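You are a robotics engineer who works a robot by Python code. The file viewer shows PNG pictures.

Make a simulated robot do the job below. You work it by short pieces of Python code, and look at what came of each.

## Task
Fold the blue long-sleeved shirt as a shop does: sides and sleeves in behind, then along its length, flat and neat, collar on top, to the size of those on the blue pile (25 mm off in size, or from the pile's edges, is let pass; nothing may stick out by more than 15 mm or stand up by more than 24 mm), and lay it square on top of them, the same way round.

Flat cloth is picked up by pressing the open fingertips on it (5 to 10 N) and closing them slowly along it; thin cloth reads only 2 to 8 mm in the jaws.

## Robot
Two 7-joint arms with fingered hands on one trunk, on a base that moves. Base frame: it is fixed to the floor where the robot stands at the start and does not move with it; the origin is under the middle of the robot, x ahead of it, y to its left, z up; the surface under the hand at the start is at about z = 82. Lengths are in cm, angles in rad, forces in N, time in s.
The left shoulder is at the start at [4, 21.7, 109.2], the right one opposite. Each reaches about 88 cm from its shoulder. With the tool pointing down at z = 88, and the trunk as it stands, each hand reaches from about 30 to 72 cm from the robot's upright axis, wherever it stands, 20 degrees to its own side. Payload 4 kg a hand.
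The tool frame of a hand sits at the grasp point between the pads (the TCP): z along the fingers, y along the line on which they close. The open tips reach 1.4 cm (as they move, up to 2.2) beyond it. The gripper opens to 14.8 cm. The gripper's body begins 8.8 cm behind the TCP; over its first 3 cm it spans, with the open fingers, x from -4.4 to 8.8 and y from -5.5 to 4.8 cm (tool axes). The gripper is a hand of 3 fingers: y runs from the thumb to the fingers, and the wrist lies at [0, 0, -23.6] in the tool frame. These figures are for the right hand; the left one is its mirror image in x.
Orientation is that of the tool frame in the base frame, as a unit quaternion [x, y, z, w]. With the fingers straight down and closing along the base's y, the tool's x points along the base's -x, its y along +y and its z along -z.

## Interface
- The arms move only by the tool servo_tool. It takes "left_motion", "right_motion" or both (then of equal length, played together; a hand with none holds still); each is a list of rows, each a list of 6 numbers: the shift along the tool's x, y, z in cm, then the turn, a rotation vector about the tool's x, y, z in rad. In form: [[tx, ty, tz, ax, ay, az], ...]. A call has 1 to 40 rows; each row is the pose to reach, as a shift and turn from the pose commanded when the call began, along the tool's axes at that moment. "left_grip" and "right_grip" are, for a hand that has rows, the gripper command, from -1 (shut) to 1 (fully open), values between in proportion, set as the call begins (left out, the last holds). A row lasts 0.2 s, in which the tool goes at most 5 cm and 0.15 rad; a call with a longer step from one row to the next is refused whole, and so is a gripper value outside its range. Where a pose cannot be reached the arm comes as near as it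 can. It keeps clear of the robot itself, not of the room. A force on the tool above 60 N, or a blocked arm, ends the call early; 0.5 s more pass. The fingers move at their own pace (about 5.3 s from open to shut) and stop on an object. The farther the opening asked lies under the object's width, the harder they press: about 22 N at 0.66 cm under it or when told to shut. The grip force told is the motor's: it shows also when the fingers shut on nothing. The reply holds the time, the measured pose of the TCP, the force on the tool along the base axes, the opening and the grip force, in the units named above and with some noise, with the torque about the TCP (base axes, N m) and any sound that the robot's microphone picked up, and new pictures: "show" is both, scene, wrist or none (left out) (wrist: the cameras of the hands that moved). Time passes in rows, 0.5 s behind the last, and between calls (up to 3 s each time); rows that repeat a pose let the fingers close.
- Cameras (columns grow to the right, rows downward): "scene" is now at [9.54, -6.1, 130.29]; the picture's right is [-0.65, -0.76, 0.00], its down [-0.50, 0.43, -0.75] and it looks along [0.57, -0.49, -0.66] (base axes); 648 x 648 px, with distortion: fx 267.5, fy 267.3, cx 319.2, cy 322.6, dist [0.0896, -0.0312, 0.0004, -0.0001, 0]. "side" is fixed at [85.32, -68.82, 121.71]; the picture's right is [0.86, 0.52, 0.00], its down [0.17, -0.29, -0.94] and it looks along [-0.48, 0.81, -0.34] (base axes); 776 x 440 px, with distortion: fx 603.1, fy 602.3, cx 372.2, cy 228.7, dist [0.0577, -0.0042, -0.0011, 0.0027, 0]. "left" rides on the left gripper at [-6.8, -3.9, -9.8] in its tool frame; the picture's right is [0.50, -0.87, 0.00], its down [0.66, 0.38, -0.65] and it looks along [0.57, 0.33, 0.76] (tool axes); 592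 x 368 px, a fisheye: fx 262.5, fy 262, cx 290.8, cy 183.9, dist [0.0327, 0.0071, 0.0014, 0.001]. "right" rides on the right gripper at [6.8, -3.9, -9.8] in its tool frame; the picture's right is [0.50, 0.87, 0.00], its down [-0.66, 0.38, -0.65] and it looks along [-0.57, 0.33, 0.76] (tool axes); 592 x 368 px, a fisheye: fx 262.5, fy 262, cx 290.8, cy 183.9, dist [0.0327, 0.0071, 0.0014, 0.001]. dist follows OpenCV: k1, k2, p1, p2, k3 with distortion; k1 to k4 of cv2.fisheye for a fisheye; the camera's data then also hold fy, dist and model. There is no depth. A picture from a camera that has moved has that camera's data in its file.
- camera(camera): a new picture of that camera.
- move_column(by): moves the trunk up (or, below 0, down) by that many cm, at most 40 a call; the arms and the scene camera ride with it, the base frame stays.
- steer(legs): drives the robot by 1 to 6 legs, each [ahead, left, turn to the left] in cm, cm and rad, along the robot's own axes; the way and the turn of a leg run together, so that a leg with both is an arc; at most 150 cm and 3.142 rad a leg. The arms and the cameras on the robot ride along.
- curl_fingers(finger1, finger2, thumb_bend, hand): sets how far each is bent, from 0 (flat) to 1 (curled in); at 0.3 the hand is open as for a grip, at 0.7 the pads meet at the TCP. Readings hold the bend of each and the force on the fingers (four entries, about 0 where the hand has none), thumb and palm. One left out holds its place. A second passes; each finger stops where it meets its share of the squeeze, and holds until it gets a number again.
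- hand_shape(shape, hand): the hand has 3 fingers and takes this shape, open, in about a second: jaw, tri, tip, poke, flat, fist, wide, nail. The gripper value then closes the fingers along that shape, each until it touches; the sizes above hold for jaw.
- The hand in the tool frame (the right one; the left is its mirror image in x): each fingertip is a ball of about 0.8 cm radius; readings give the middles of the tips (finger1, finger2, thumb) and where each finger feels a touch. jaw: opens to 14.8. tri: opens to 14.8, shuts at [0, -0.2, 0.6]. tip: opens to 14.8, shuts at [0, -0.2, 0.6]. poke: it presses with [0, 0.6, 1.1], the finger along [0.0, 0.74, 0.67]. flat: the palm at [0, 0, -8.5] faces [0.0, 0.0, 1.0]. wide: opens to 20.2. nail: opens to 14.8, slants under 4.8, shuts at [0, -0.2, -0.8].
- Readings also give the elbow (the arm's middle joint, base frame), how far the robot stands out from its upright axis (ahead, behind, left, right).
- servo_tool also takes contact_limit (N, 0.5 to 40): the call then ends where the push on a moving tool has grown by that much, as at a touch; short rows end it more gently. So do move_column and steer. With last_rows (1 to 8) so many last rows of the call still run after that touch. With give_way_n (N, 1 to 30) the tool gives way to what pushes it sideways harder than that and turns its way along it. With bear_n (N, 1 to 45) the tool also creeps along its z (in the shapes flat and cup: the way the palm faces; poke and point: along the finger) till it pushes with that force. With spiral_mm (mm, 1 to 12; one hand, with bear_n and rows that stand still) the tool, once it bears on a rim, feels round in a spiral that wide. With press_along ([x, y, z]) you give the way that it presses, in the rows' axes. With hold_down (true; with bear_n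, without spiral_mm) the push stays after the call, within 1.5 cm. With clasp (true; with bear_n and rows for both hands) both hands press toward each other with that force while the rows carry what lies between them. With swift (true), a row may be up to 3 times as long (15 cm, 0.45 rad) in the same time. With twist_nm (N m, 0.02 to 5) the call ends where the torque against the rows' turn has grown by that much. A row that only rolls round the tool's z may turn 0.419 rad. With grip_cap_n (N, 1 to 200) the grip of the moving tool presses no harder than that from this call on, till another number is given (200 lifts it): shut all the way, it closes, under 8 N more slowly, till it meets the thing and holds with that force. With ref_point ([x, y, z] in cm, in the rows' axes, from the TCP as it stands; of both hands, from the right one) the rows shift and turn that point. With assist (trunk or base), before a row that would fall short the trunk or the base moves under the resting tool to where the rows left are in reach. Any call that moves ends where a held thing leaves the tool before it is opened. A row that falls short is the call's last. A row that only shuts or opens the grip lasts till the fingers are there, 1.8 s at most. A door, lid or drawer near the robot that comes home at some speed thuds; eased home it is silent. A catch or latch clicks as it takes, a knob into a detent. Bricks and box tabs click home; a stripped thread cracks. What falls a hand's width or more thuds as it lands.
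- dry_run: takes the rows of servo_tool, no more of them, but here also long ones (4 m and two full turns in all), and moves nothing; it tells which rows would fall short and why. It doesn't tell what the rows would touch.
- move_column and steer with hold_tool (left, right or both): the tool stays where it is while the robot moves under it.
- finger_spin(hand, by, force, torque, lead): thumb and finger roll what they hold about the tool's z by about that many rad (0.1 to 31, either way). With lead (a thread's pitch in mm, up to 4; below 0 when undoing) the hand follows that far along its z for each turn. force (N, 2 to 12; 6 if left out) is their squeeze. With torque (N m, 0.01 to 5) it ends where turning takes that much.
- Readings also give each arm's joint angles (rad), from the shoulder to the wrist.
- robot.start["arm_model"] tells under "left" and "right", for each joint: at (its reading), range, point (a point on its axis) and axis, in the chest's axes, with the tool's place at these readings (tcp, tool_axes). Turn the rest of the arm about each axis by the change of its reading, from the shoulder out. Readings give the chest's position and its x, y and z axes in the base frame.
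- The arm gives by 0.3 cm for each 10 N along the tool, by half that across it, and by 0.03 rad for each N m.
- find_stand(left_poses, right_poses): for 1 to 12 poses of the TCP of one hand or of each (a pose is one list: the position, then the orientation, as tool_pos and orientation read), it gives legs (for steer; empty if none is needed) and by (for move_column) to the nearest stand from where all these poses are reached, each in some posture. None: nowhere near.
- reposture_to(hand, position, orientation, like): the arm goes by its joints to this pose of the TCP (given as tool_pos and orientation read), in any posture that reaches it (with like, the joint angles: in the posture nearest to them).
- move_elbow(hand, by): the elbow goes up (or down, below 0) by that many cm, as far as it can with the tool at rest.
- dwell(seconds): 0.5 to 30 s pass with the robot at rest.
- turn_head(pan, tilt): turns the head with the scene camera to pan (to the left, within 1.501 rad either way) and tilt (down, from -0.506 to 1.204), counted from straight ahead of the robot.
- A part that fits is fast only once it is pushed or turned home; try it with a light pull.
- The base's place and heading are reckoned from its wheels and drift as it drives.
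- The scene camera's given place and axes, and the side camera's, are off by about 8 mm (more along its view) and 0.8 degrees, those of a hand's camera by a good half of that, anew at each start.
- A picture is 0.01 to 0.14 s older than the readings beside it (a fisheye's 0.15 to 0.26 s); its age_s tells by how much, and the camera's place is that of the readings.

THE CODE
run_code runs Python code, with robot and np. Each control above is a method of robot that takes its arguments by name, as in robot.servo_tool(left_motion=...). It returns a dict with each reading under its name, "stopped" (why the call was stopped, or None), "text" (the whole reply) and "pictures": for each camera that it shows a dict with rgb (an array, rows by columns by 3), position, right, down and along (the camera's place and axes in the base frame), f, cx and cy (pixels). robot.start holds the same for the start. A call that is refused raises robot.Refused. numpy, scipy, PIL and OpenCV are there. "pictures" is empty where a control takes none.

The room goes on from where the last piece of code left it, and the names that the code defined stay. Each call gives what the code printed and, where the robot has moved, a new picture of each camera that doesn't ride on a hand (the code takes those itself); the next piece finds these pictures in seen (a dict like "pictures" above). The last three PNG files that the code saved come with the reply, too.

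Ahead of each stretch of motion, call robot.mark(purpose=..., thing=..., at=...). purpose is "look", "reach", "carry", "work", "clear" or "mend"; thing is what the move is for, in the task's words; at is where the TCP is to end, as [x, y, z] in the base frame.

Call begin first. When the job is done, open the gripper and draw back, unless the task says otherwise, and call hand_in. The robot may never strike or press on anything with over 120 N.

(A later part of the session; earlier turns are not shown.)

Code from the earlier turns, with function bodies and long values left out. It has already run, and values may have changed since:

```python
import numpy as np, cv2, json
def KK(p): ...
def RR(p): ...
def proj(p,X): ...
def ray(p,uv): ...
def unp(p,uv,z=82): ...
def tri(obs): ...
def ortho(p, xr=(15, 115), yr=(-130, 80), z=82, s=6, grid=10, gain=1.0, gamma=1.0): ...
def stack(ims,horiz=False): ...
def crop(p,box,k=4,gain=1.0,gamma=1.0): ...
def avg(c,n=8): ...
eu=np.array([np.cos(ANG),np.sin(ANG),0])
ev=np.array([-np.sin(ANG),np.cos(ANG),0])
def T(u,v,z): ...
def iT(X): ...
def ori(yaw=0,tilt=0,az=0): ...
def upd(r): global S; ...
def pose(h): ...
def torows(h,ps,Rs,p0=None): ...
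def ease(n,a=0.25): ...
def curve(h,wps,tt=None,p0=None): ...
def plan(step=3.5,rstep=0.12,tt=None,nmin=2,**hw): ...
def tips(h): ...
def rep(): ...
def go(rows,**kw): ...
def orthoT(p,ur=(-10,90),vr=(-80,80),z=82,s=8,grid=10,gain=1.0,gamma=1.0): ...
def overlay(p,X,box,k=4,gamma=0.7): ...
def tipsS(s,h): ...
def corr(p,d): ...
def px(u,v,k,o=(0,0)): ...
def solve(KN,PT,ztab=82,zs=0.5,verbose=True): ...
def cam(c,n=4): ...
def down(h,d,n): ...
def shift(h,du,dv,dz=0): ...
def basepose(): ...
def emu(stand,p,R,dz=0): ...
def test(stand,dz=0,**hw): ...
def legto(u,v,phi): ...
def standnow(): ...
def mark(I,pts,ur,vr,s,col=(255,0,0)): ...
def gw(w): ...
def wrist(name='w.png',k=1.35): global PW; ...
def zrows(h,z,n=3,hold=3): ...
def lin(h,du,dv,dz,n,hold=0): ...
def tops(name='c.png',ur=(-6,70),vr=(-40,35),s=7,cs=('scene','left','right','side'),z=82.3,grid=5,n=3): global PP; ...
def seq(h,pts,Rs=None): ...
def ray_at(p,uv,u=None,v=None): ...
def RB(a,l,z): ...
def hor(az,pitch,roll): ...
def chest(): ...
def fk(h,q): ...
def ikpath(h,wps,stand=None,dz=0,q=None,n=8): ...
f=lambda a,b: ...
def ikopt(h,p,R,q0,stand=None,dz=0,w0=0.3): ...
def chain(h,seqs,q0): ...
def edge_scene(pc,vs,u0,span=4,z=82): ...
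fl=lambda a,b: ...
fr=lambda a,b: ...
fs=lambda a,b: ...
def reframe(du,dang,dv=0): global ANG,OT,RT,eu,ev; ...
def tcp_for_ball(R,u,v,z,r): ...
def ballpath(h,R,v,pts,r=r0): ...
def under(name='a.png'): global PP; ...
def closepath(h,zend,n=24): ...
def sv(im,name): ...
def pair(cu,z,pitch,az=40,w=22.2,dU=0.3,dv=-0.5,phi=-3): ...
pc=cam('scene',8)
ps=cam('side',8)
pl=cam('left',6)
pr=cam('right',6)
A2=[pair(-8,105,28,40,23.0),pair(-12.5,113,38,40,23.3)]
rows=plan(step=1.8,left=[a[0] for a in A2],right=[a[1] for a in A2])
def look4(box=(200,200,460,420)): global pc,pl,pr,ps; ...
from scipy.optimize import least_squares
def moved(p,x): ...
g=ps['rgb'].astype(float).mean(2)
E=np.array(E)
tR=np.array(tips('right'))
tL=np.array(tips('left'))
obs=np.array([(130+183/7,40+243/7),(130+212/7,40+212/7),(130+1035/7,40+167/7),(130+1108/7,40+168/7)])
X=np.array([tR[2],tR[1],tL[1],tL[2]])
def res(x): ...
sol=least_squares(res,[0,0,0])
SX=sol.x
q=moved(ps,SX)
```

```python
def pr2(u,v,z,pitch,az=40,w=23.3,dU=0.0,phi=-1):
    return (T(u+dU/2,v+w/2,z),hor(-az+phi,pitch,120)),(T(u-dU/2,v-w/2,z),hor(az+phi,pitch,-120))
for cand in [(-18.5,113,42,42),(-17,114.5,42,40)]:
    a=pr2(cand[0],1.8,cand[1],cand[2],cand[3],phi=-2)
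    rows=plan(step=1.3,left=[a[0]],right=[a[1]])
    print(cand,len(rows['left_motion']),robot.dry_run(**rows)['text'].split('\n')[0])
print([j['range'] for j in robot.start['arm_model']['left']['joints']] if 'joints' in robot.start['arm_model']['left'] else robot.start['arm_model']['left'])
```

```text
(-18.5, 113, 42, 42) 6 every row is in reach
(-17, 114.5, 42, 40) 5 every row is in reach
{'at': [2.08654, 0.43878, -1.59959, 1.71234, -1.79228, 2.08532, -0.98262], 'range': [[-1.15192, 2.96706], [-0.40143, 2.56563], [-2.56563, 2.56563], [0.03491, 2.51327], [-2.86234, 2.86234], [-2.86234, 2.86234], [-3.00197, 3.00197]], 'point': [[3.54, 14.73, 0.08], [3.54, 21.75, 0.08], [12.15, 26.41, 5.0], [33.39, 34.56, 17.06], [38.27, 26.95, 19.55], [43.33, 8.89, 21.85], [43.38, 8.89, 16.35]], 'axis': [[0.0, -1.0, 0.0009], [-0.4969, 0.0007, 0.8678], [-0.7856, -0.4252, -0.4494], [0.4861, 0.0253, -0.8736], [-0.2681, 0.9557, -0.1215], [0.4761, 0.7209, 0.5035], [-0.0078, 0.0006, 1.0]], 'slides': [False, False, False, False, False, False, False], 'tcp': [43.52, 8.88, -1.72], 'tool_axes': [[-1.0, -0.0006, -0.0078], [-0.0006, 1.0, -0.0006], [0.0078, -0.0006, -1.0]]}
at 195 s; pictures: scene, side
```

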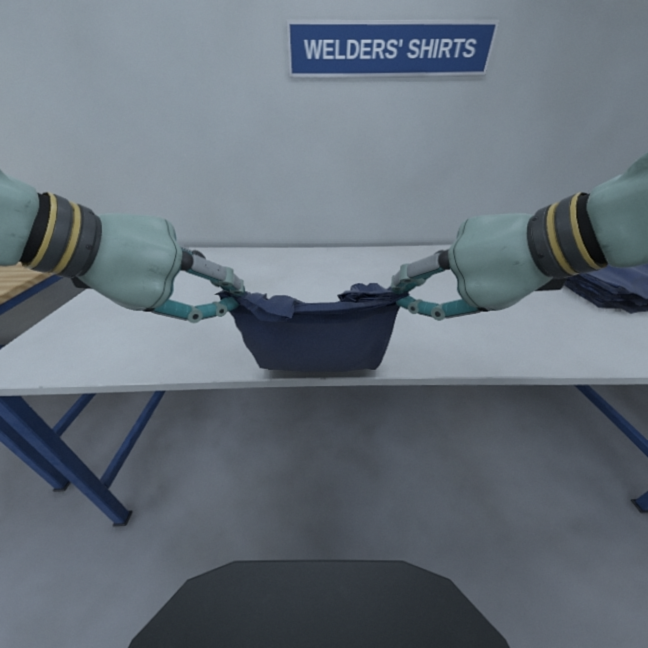

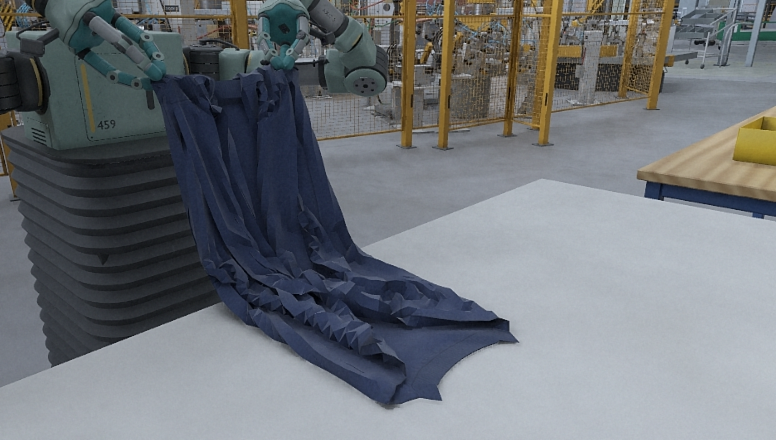

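```python
a=pr2(-18.5,1.8,113,42,42,phi=-2)
robot.mark(purpose='work',thing='blue shirt: draw its middle to the table edge',at=[float(x) for x in a[1][0]])
r=go(plan(step=1.3,left=[a[0]],right=[a[1]])); rep()
ps=cam('side',8); q=moved(ps,SX)
sv(orthoT(q,(-10,45),(-22,26),82.3,20,5,1.0,0.55),'a.png')
sv(crop(ps,(60,20,560,420),3,1.0,0.6),'b.png')
```

```text
t 196.5 stopped None base [-30.15, 11.38, -0.202] chest z 109.01
left uvz [-18.5   13.46 113.02] F [1.4, -2.7, -2.8] w 0.0 gf 17.5 ff [0.0, 0.0, 0.1, 0.0, 0.1, 0.0] q [ 1.6   0.72 -0.64  2.4  -2.25  2.1   1.26] elb [-25.  47. 112.]
   tips [[-18.63, 13.45, 111.67], [-18.22, 12.73, 112.77], [-17.54, 13.33, 112.81]]
right uvz [-18.54  -9.87 112.97] F [-0.1, 0.6, -0.3] w 0.0 gf 18.5 ff [0.0, 0.0, 0.0, 0.0, 0.0, 0.0] q [ 1.59  0.77 -0.63  2.4  -2.24  2.09  1.23] elb [-28. -43. 112.]
   tips [[-18.61, -9.81, 111.56], [-18.08, -9.12, 113.08], [-17.54, -9.83, 112.74]]
at 196 s; pictures: scene, side, a.png, b.png
```

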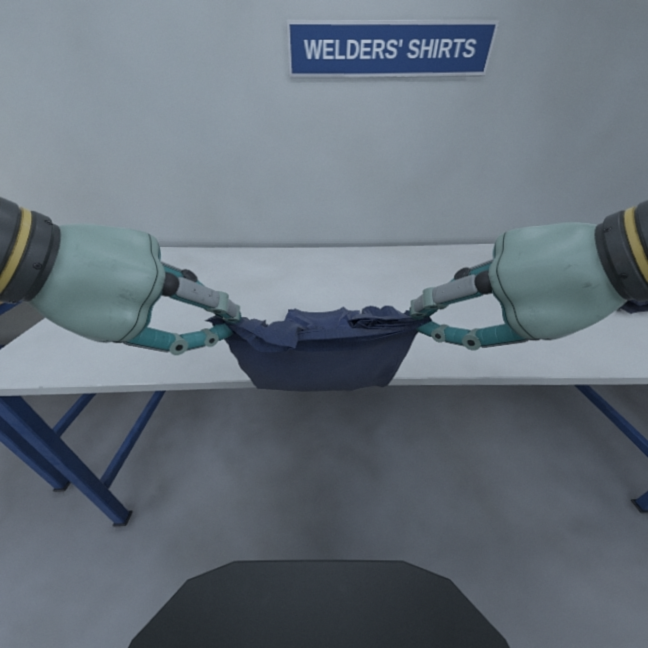

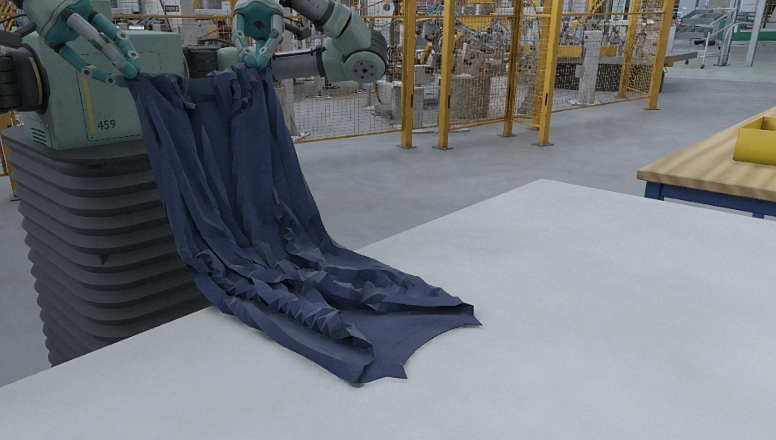

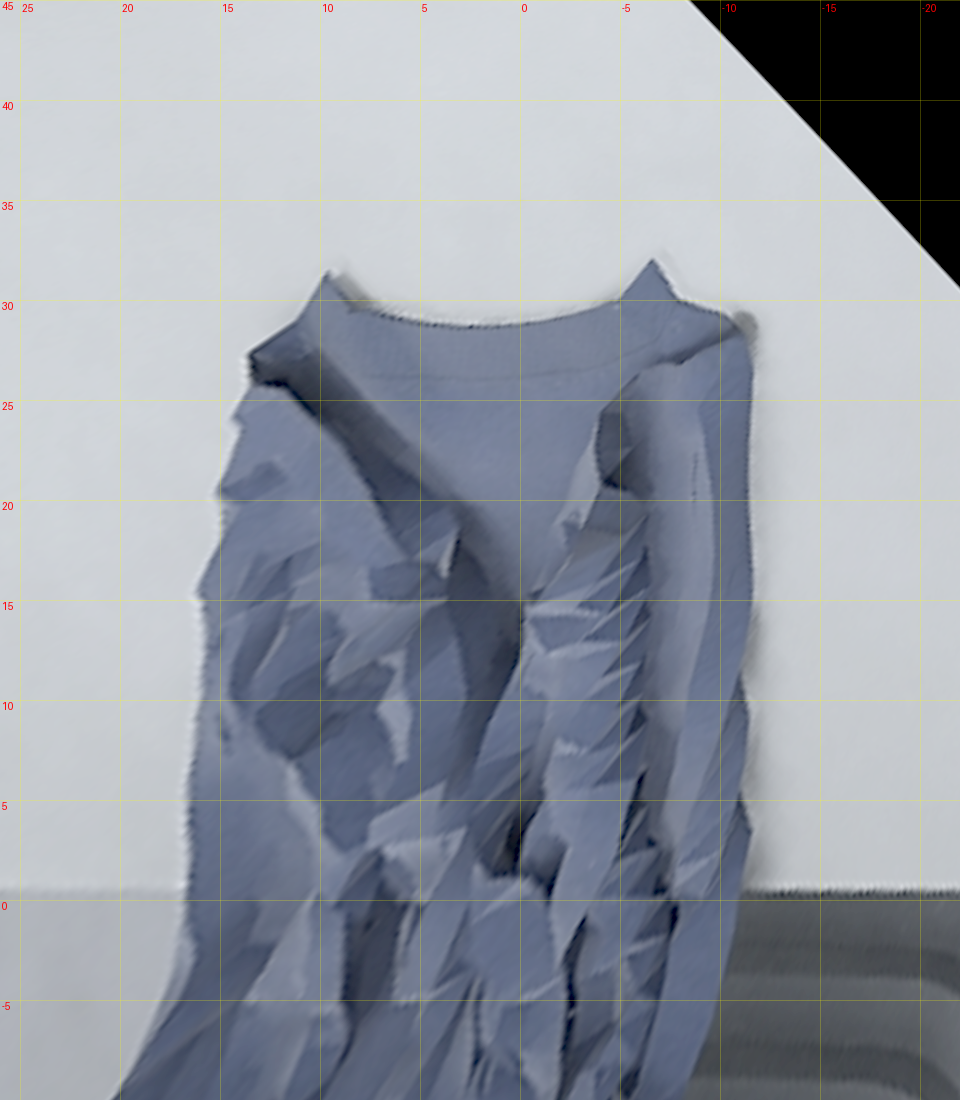

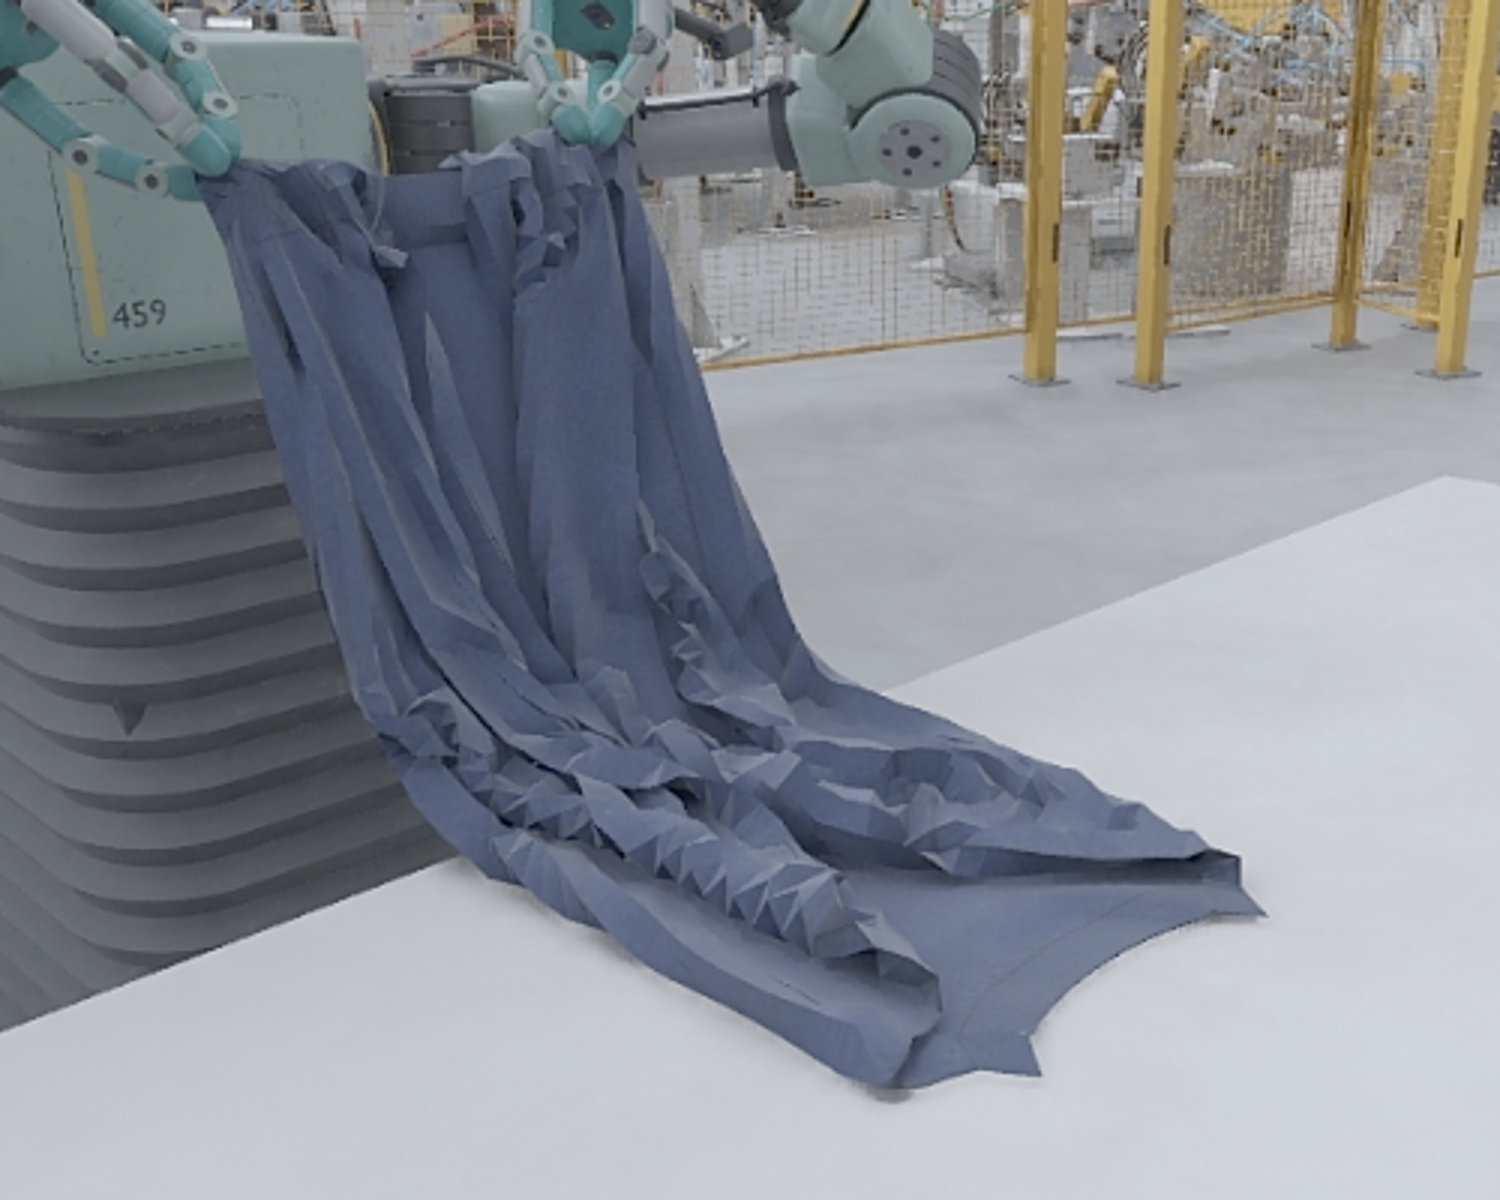

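```python
robot.mark(purpose='work',thing='blue shirt: fold the hem over to the collar',at=[float(x) for x in T(25,-10,87)])
r=robot.steer(legs=[[20.0,0,0]]); upd(r); rep(); print(standnow())
ps=cam('side',8); q=moved(ps,SX); pc=cam('scene',6)
sv(crop(ps,(60,20,560,420),3,1.0,0.6),'b.png')
sv(orthoT(q,(-10,45),(-22,26),82.3,20,5,1.0,0.55),'a.png')
```

```text
t 198.7 stopped None base [-10.3, 7.01, -0.199] chest z 109.01
left uvz [  1.96  13.04 112.94] F [0.1, -2.1, -1.1] w 0.0 gf 17.9 ff [0.1, 0.0, 0.1, 0.1, 0.0, 0.1] q [ 1.6   0.72 -0.64  2.4  -2.25  2.1   1.25] elb [ -5.  47. 112.]
   tips [[1.82, 13.03, 111.59], [2.24, 12.3, 112.69], [2.91, 12.91, 112.73]]
right uvz [  1.99 -10.29 112.94] F [-0.6, -0.2, 0.1] w 0.0 gf 17.8 ff [0.1, 0.0, 0.0, 0.1, 0.1, 0.0] q [ 1.59  0.77 -0.63  2.4  -2.24  2.09  1.22] elb [ -8. -43. 112.]
   tips [[1.92, -10.24, 111.53], [2.45, -9.54, 113.05], [2.99, -10.25, 112.71]]
[-38.27   3.12  -1.2 ]
at 200 s; pictures: scene, side, b.png, a.png
```

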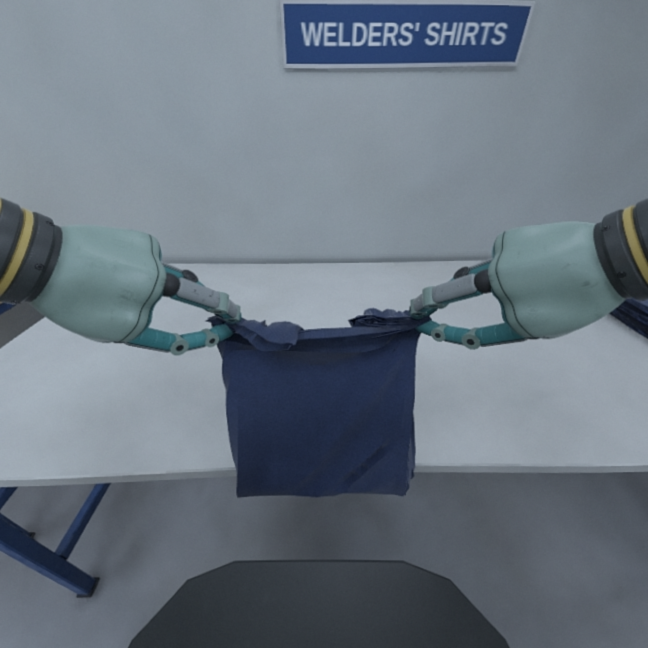

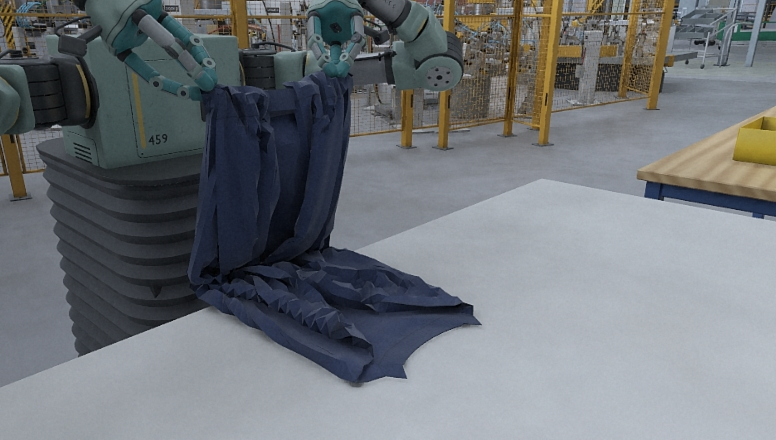

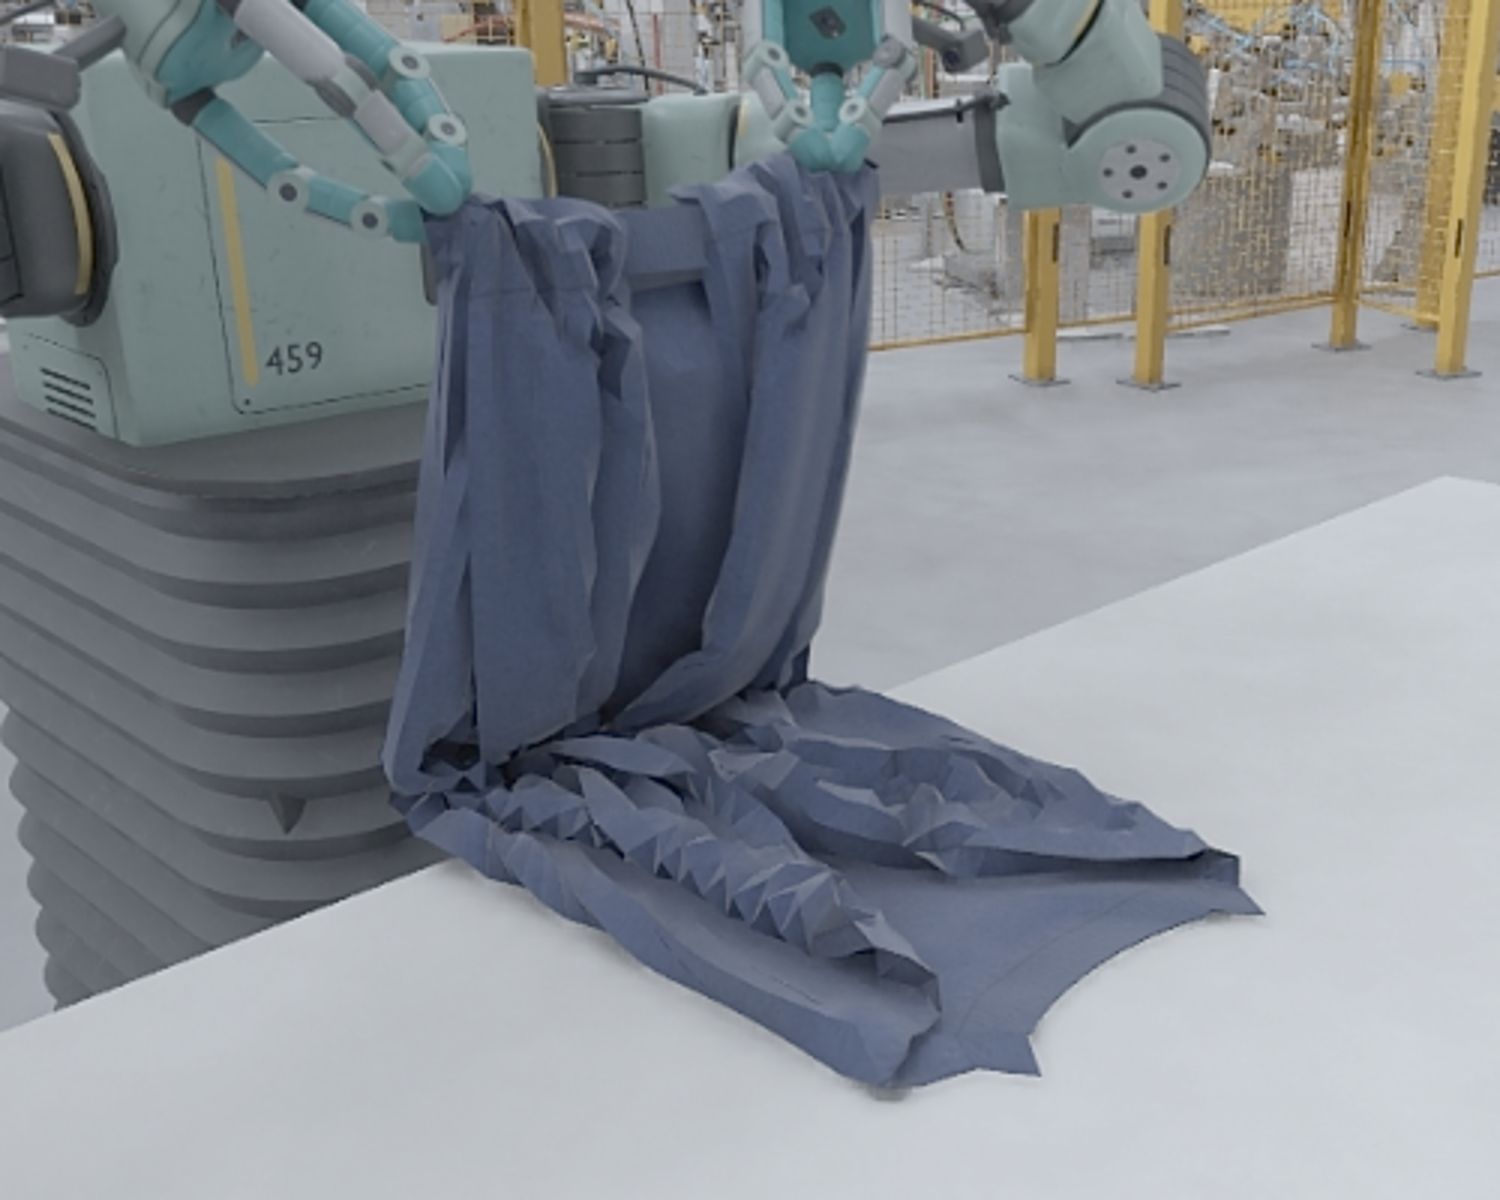

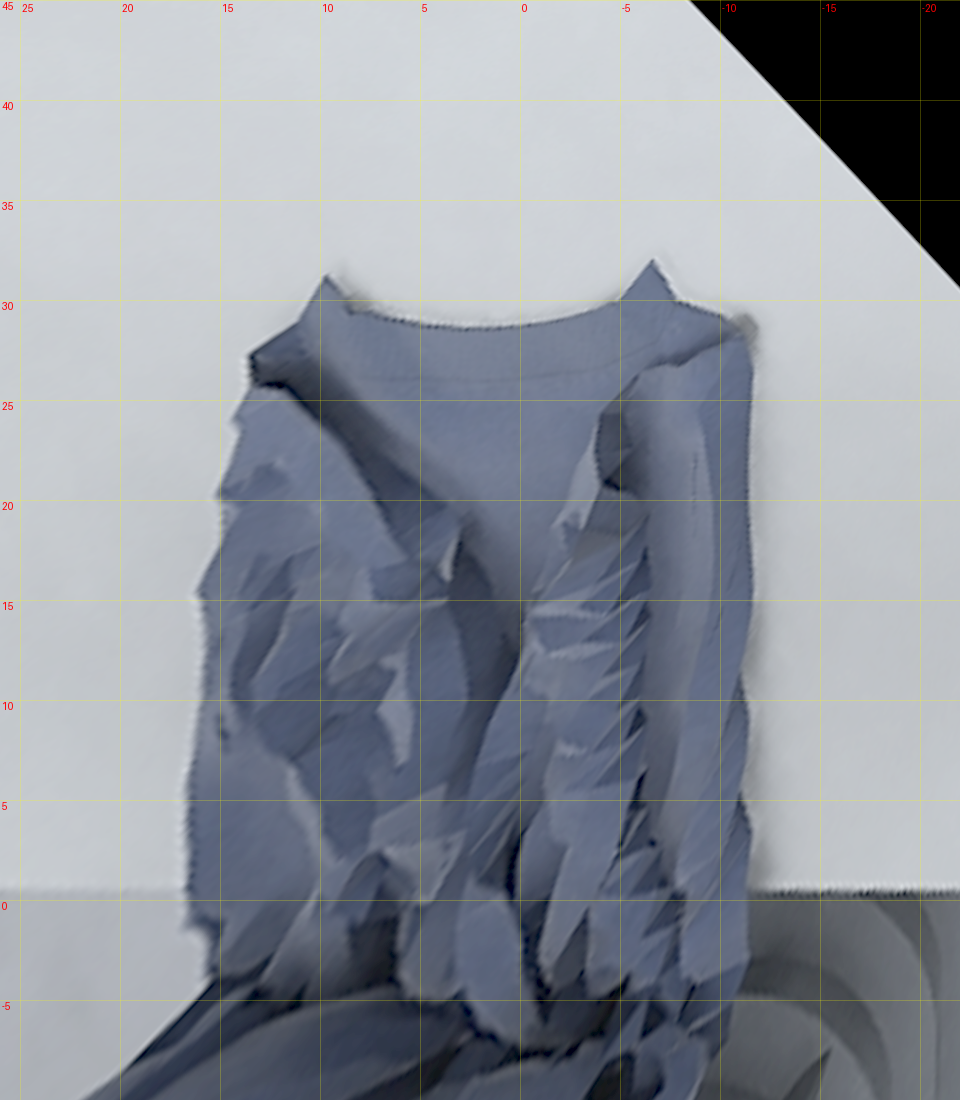

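```python
def onv(p,uv,v):
    a=iT(unp(p,uv,70))[0]; b=iT(unp(p,uv,90))[0]; t=(v-a[1])/(b[1]-a[1]); return np.round(a+t*(b-a),1)
def onu(p,uv,u):
    a=iT(unp(p,uv,70))[0]; b=iT(unp(p,uv,90))[0]; t=(u-a[0])/(b[0]-a[0]); return np.round(a+t*(b-a),1)
f=lambda x,y:(60+x/3,20+y/3)
for n,xy,v in [('outer apex',(386,770),-11.3),('outer low',(410,830),-11.3),('Rsleeve outer edge bottom',(480,765),-8.5),('Rsleeve inner',(610,715),-2),('Lsleeve inner',(610,722),3),('Lsleeve mid',(720,700),9),('L outer',(808,680),14)]:
    print(n,onv(q,f(*xy),v))
pl=cam('left',6); pr=cam('right',6)
a=crop(pl,(50,0,540,368),2,1.0,0.5); b=crop(pr,(50,0,540,368),2,1.0,0.5)
sv(np.hstack([np.asarray(a),np.asarray(b)]),'c.png')
sv(crop(ps,(170,200,370,330),7,1.0,0.45),'b.png')
sv(crop(pc,(190,290,460,520),5,1.0,0.5),'a.png')
```

```text
outer apex [ -5.  -11.3  84.9]
outer low [ -3.4 -11.3  82.3]
Rsleeve outer edge bottom [-1.2 -8.5 85.4]
Rsleeve inner [ 0.4 -2.  86.5]
Lsleeve inner [-6.4  3.  82.6]
Lsleeve mid [-4.2  9.  82.8]
L outer [-2.3 14.  83.1]
at 200 s; pictures: c.png, b.png, a.png
```

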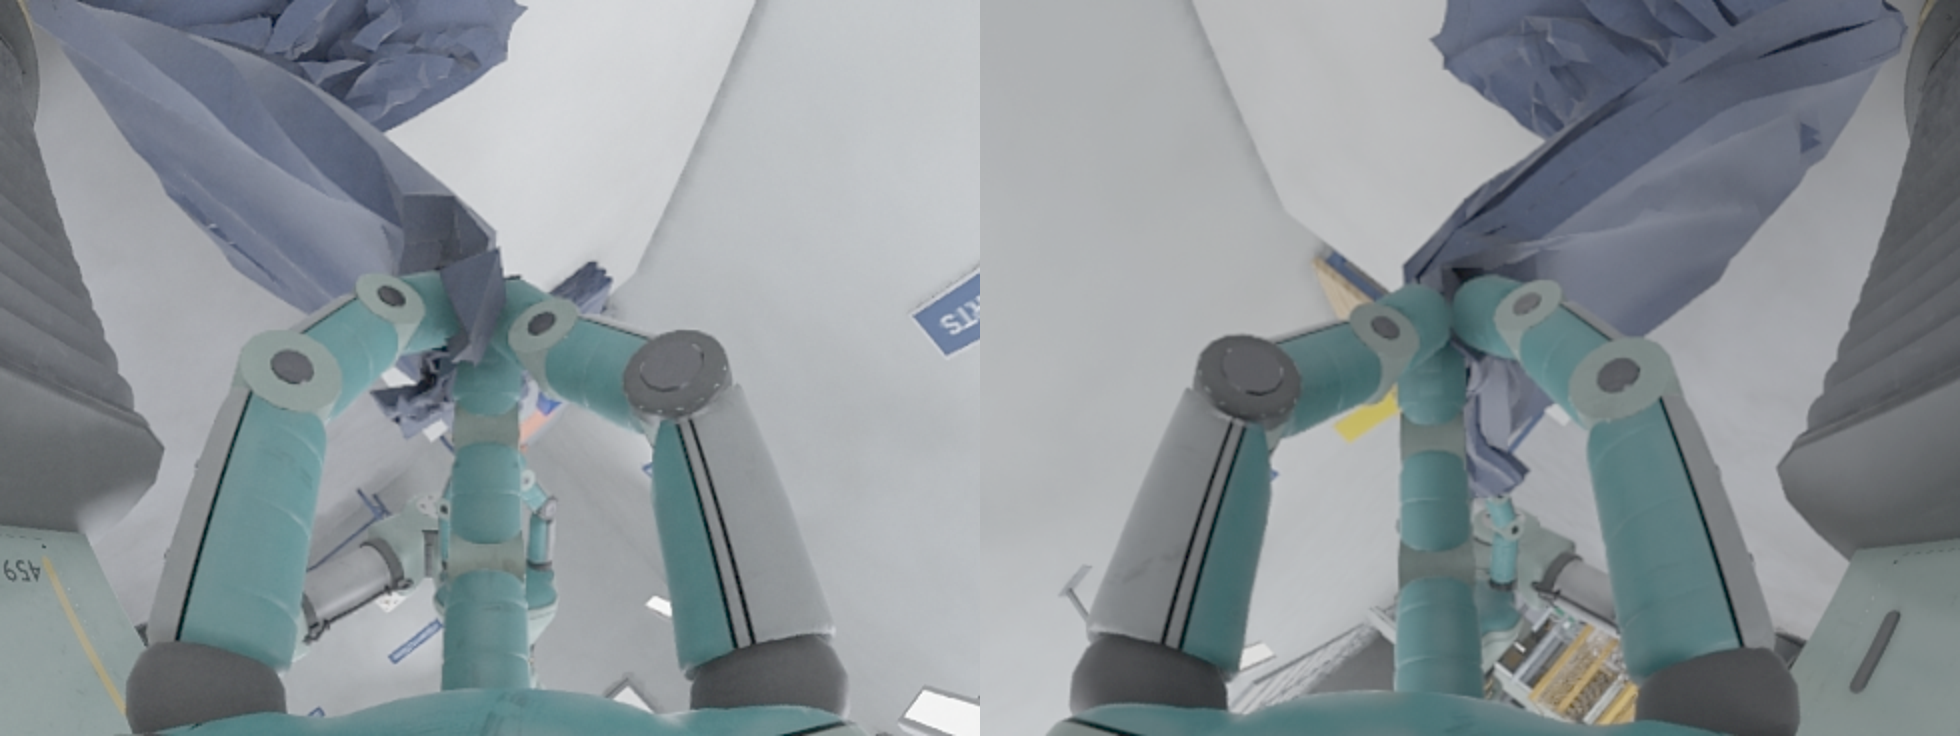

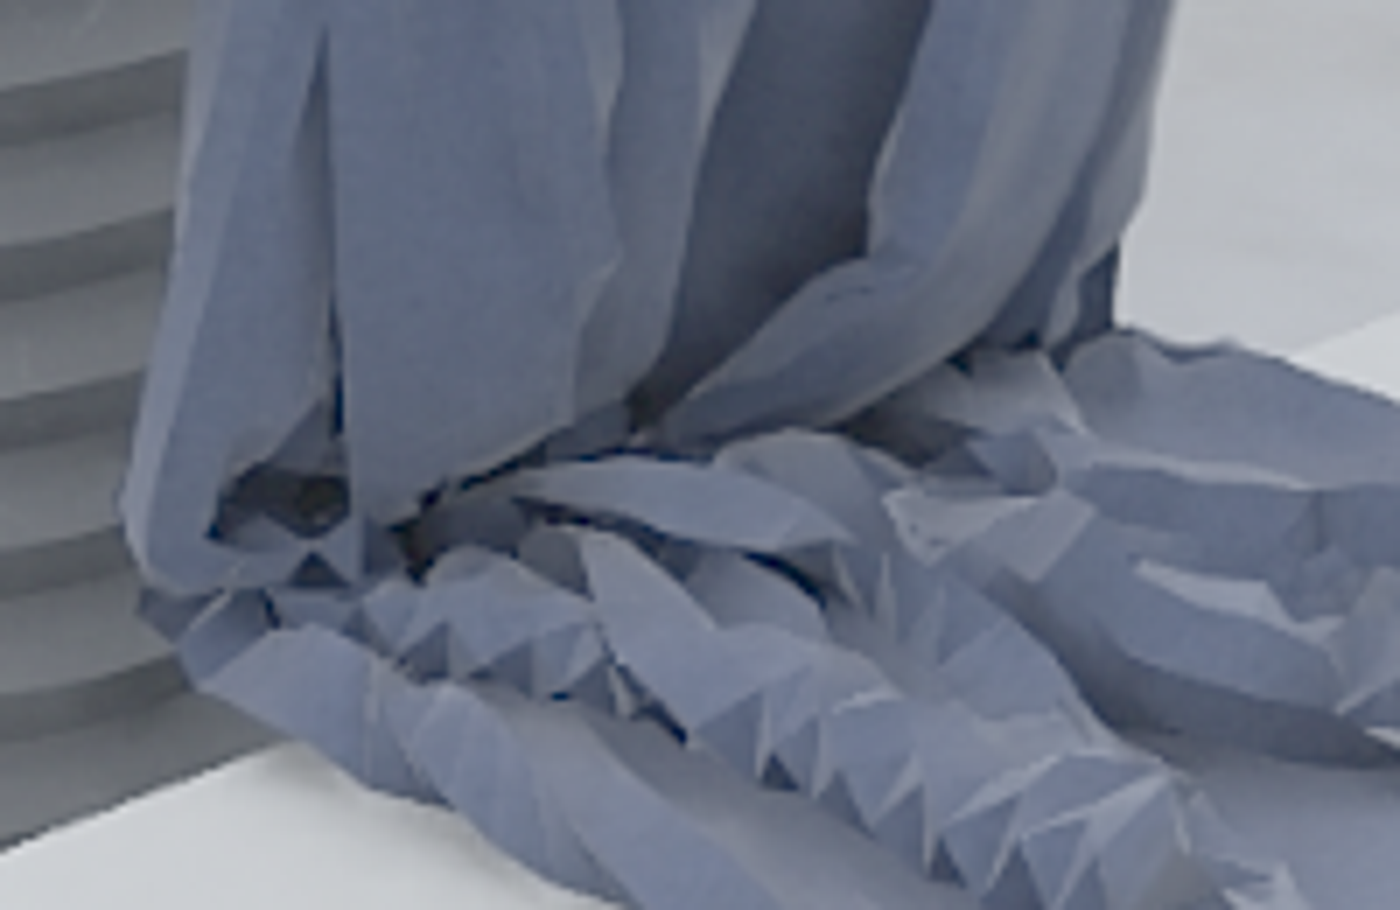

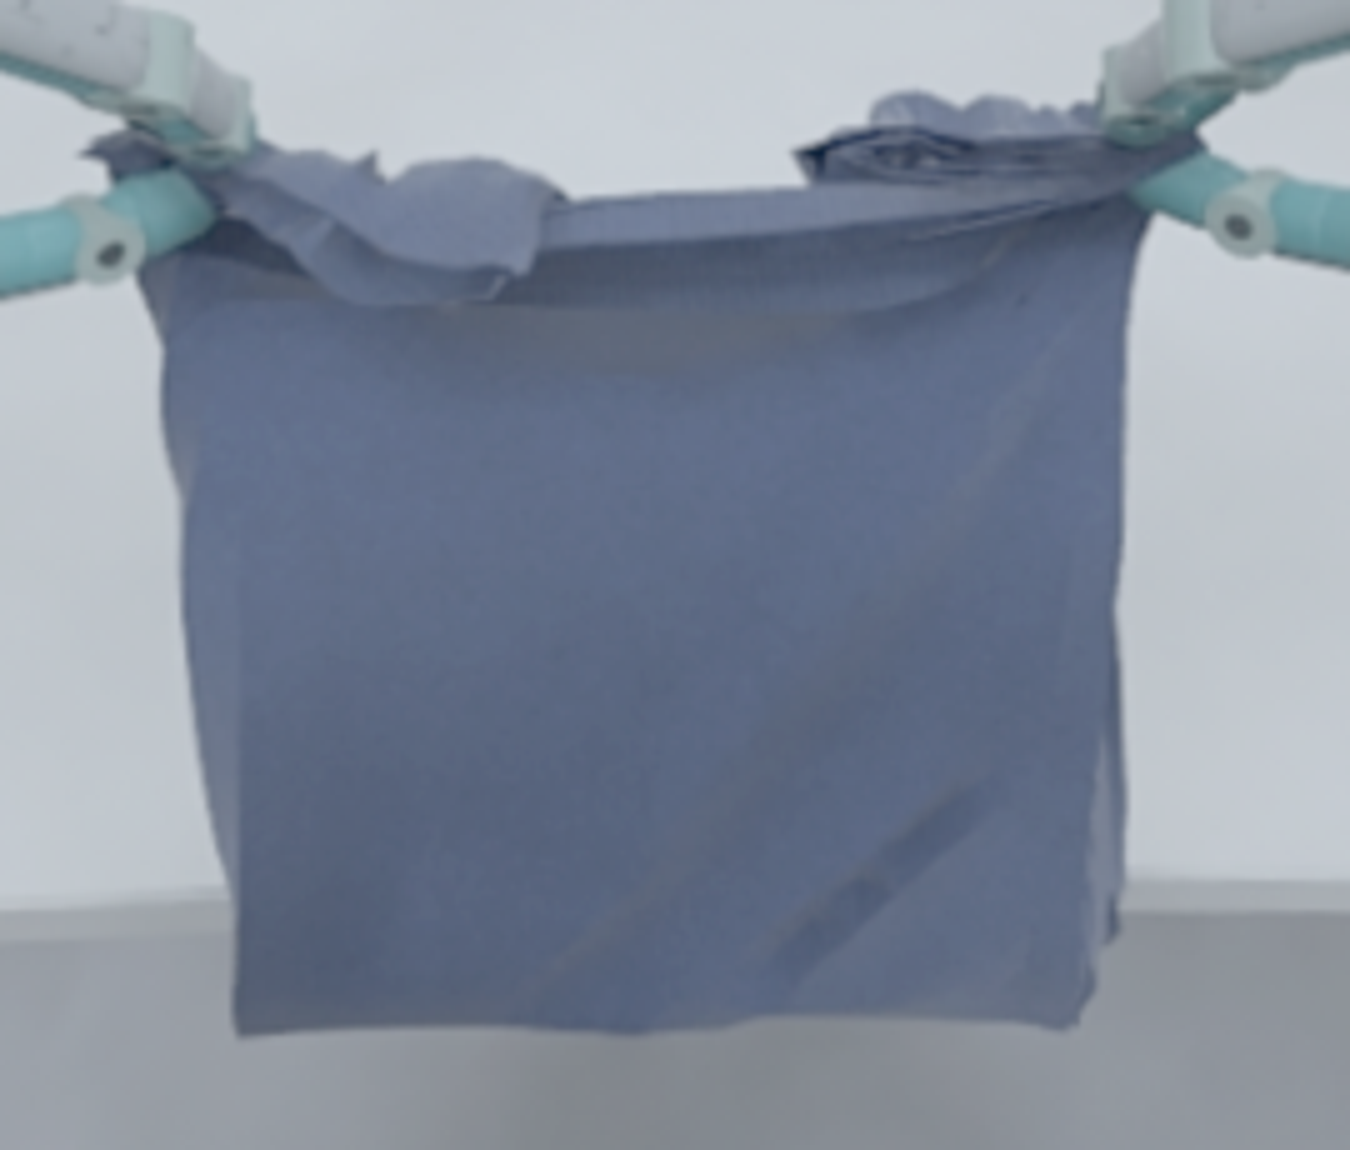

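```python
B=[pr2(11.5,1.5,106.5,56,37),pr2(19,1.5,99,70,31),pr2(23,1.5,93,79,27),pr2(25,1.5,87.8,85,25)]
rows=plan(step=1.8,left=[b[0] for b in B],right=[b[1] for b in B]); print(len(rows['left_motion']),robot.dry_run(**rows)['text'].split('\n')[0])
rows=plan(step=1.8,left=[b[0] for b in B[:3]],right=[b[1] for b in B[:3]])
r=go(rows); rep()
pc=cam('scene',8); ps=cam('side',8); pl=cam('left',6); pr=cam('right',6)
sv(crop(ps,(160,150,560,420),4,1.0,0.55),'b.png')
a=crop(pl,(50,0,540,368),2,1.0,0.5); b=crop(pr,(50,0,540,368),2,1.0,0.5)
sv(np.hstack([np.asarray(a),np.asarray(b)]),'c.png')
sv(crop(pc,(190,280,460,520),5,1.0,0.5),'a.png')
```

```text
24 every row is in reach
t 204.8 stopped None base [-10.3, 7.01, -0.199] chest z 109.01
left uvz [22.86 13.11 93.11] F [0.3, -1.5, 0.0] w 0.0 gf 17.4 ff [0.0, 0.0, 0.1, 0.0, 0.1, 0.1] q [ 1.55  0.42 -1.28  1.41 -2.42  2.05  0.85] elb [  1.  36. 109.]
   tips [[21.95, 13.58, 92.12], [23.08, 12.62, 92.48], [23.58, 13.37, 92.48]]
right uvz [ 22.93 -10.11  93.09] F [0.0, 1.9, 0.3] w 0.0 gf 17.9 ff [0.1, 0.0, 0.0, 0.1, 0.0, 0.0] q [ 1.55  0.42 -1.28  1.38 -2.42  2.05  0.81] elb [ -0. -32. 109.]
   tips [[22.12, -10.41, 91.97], [23.47, -9.43, 92.68], [23.65, -10.44, 92.43]]
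at 208 s; pictures: scene, side, b.png, c.png, a.png
```

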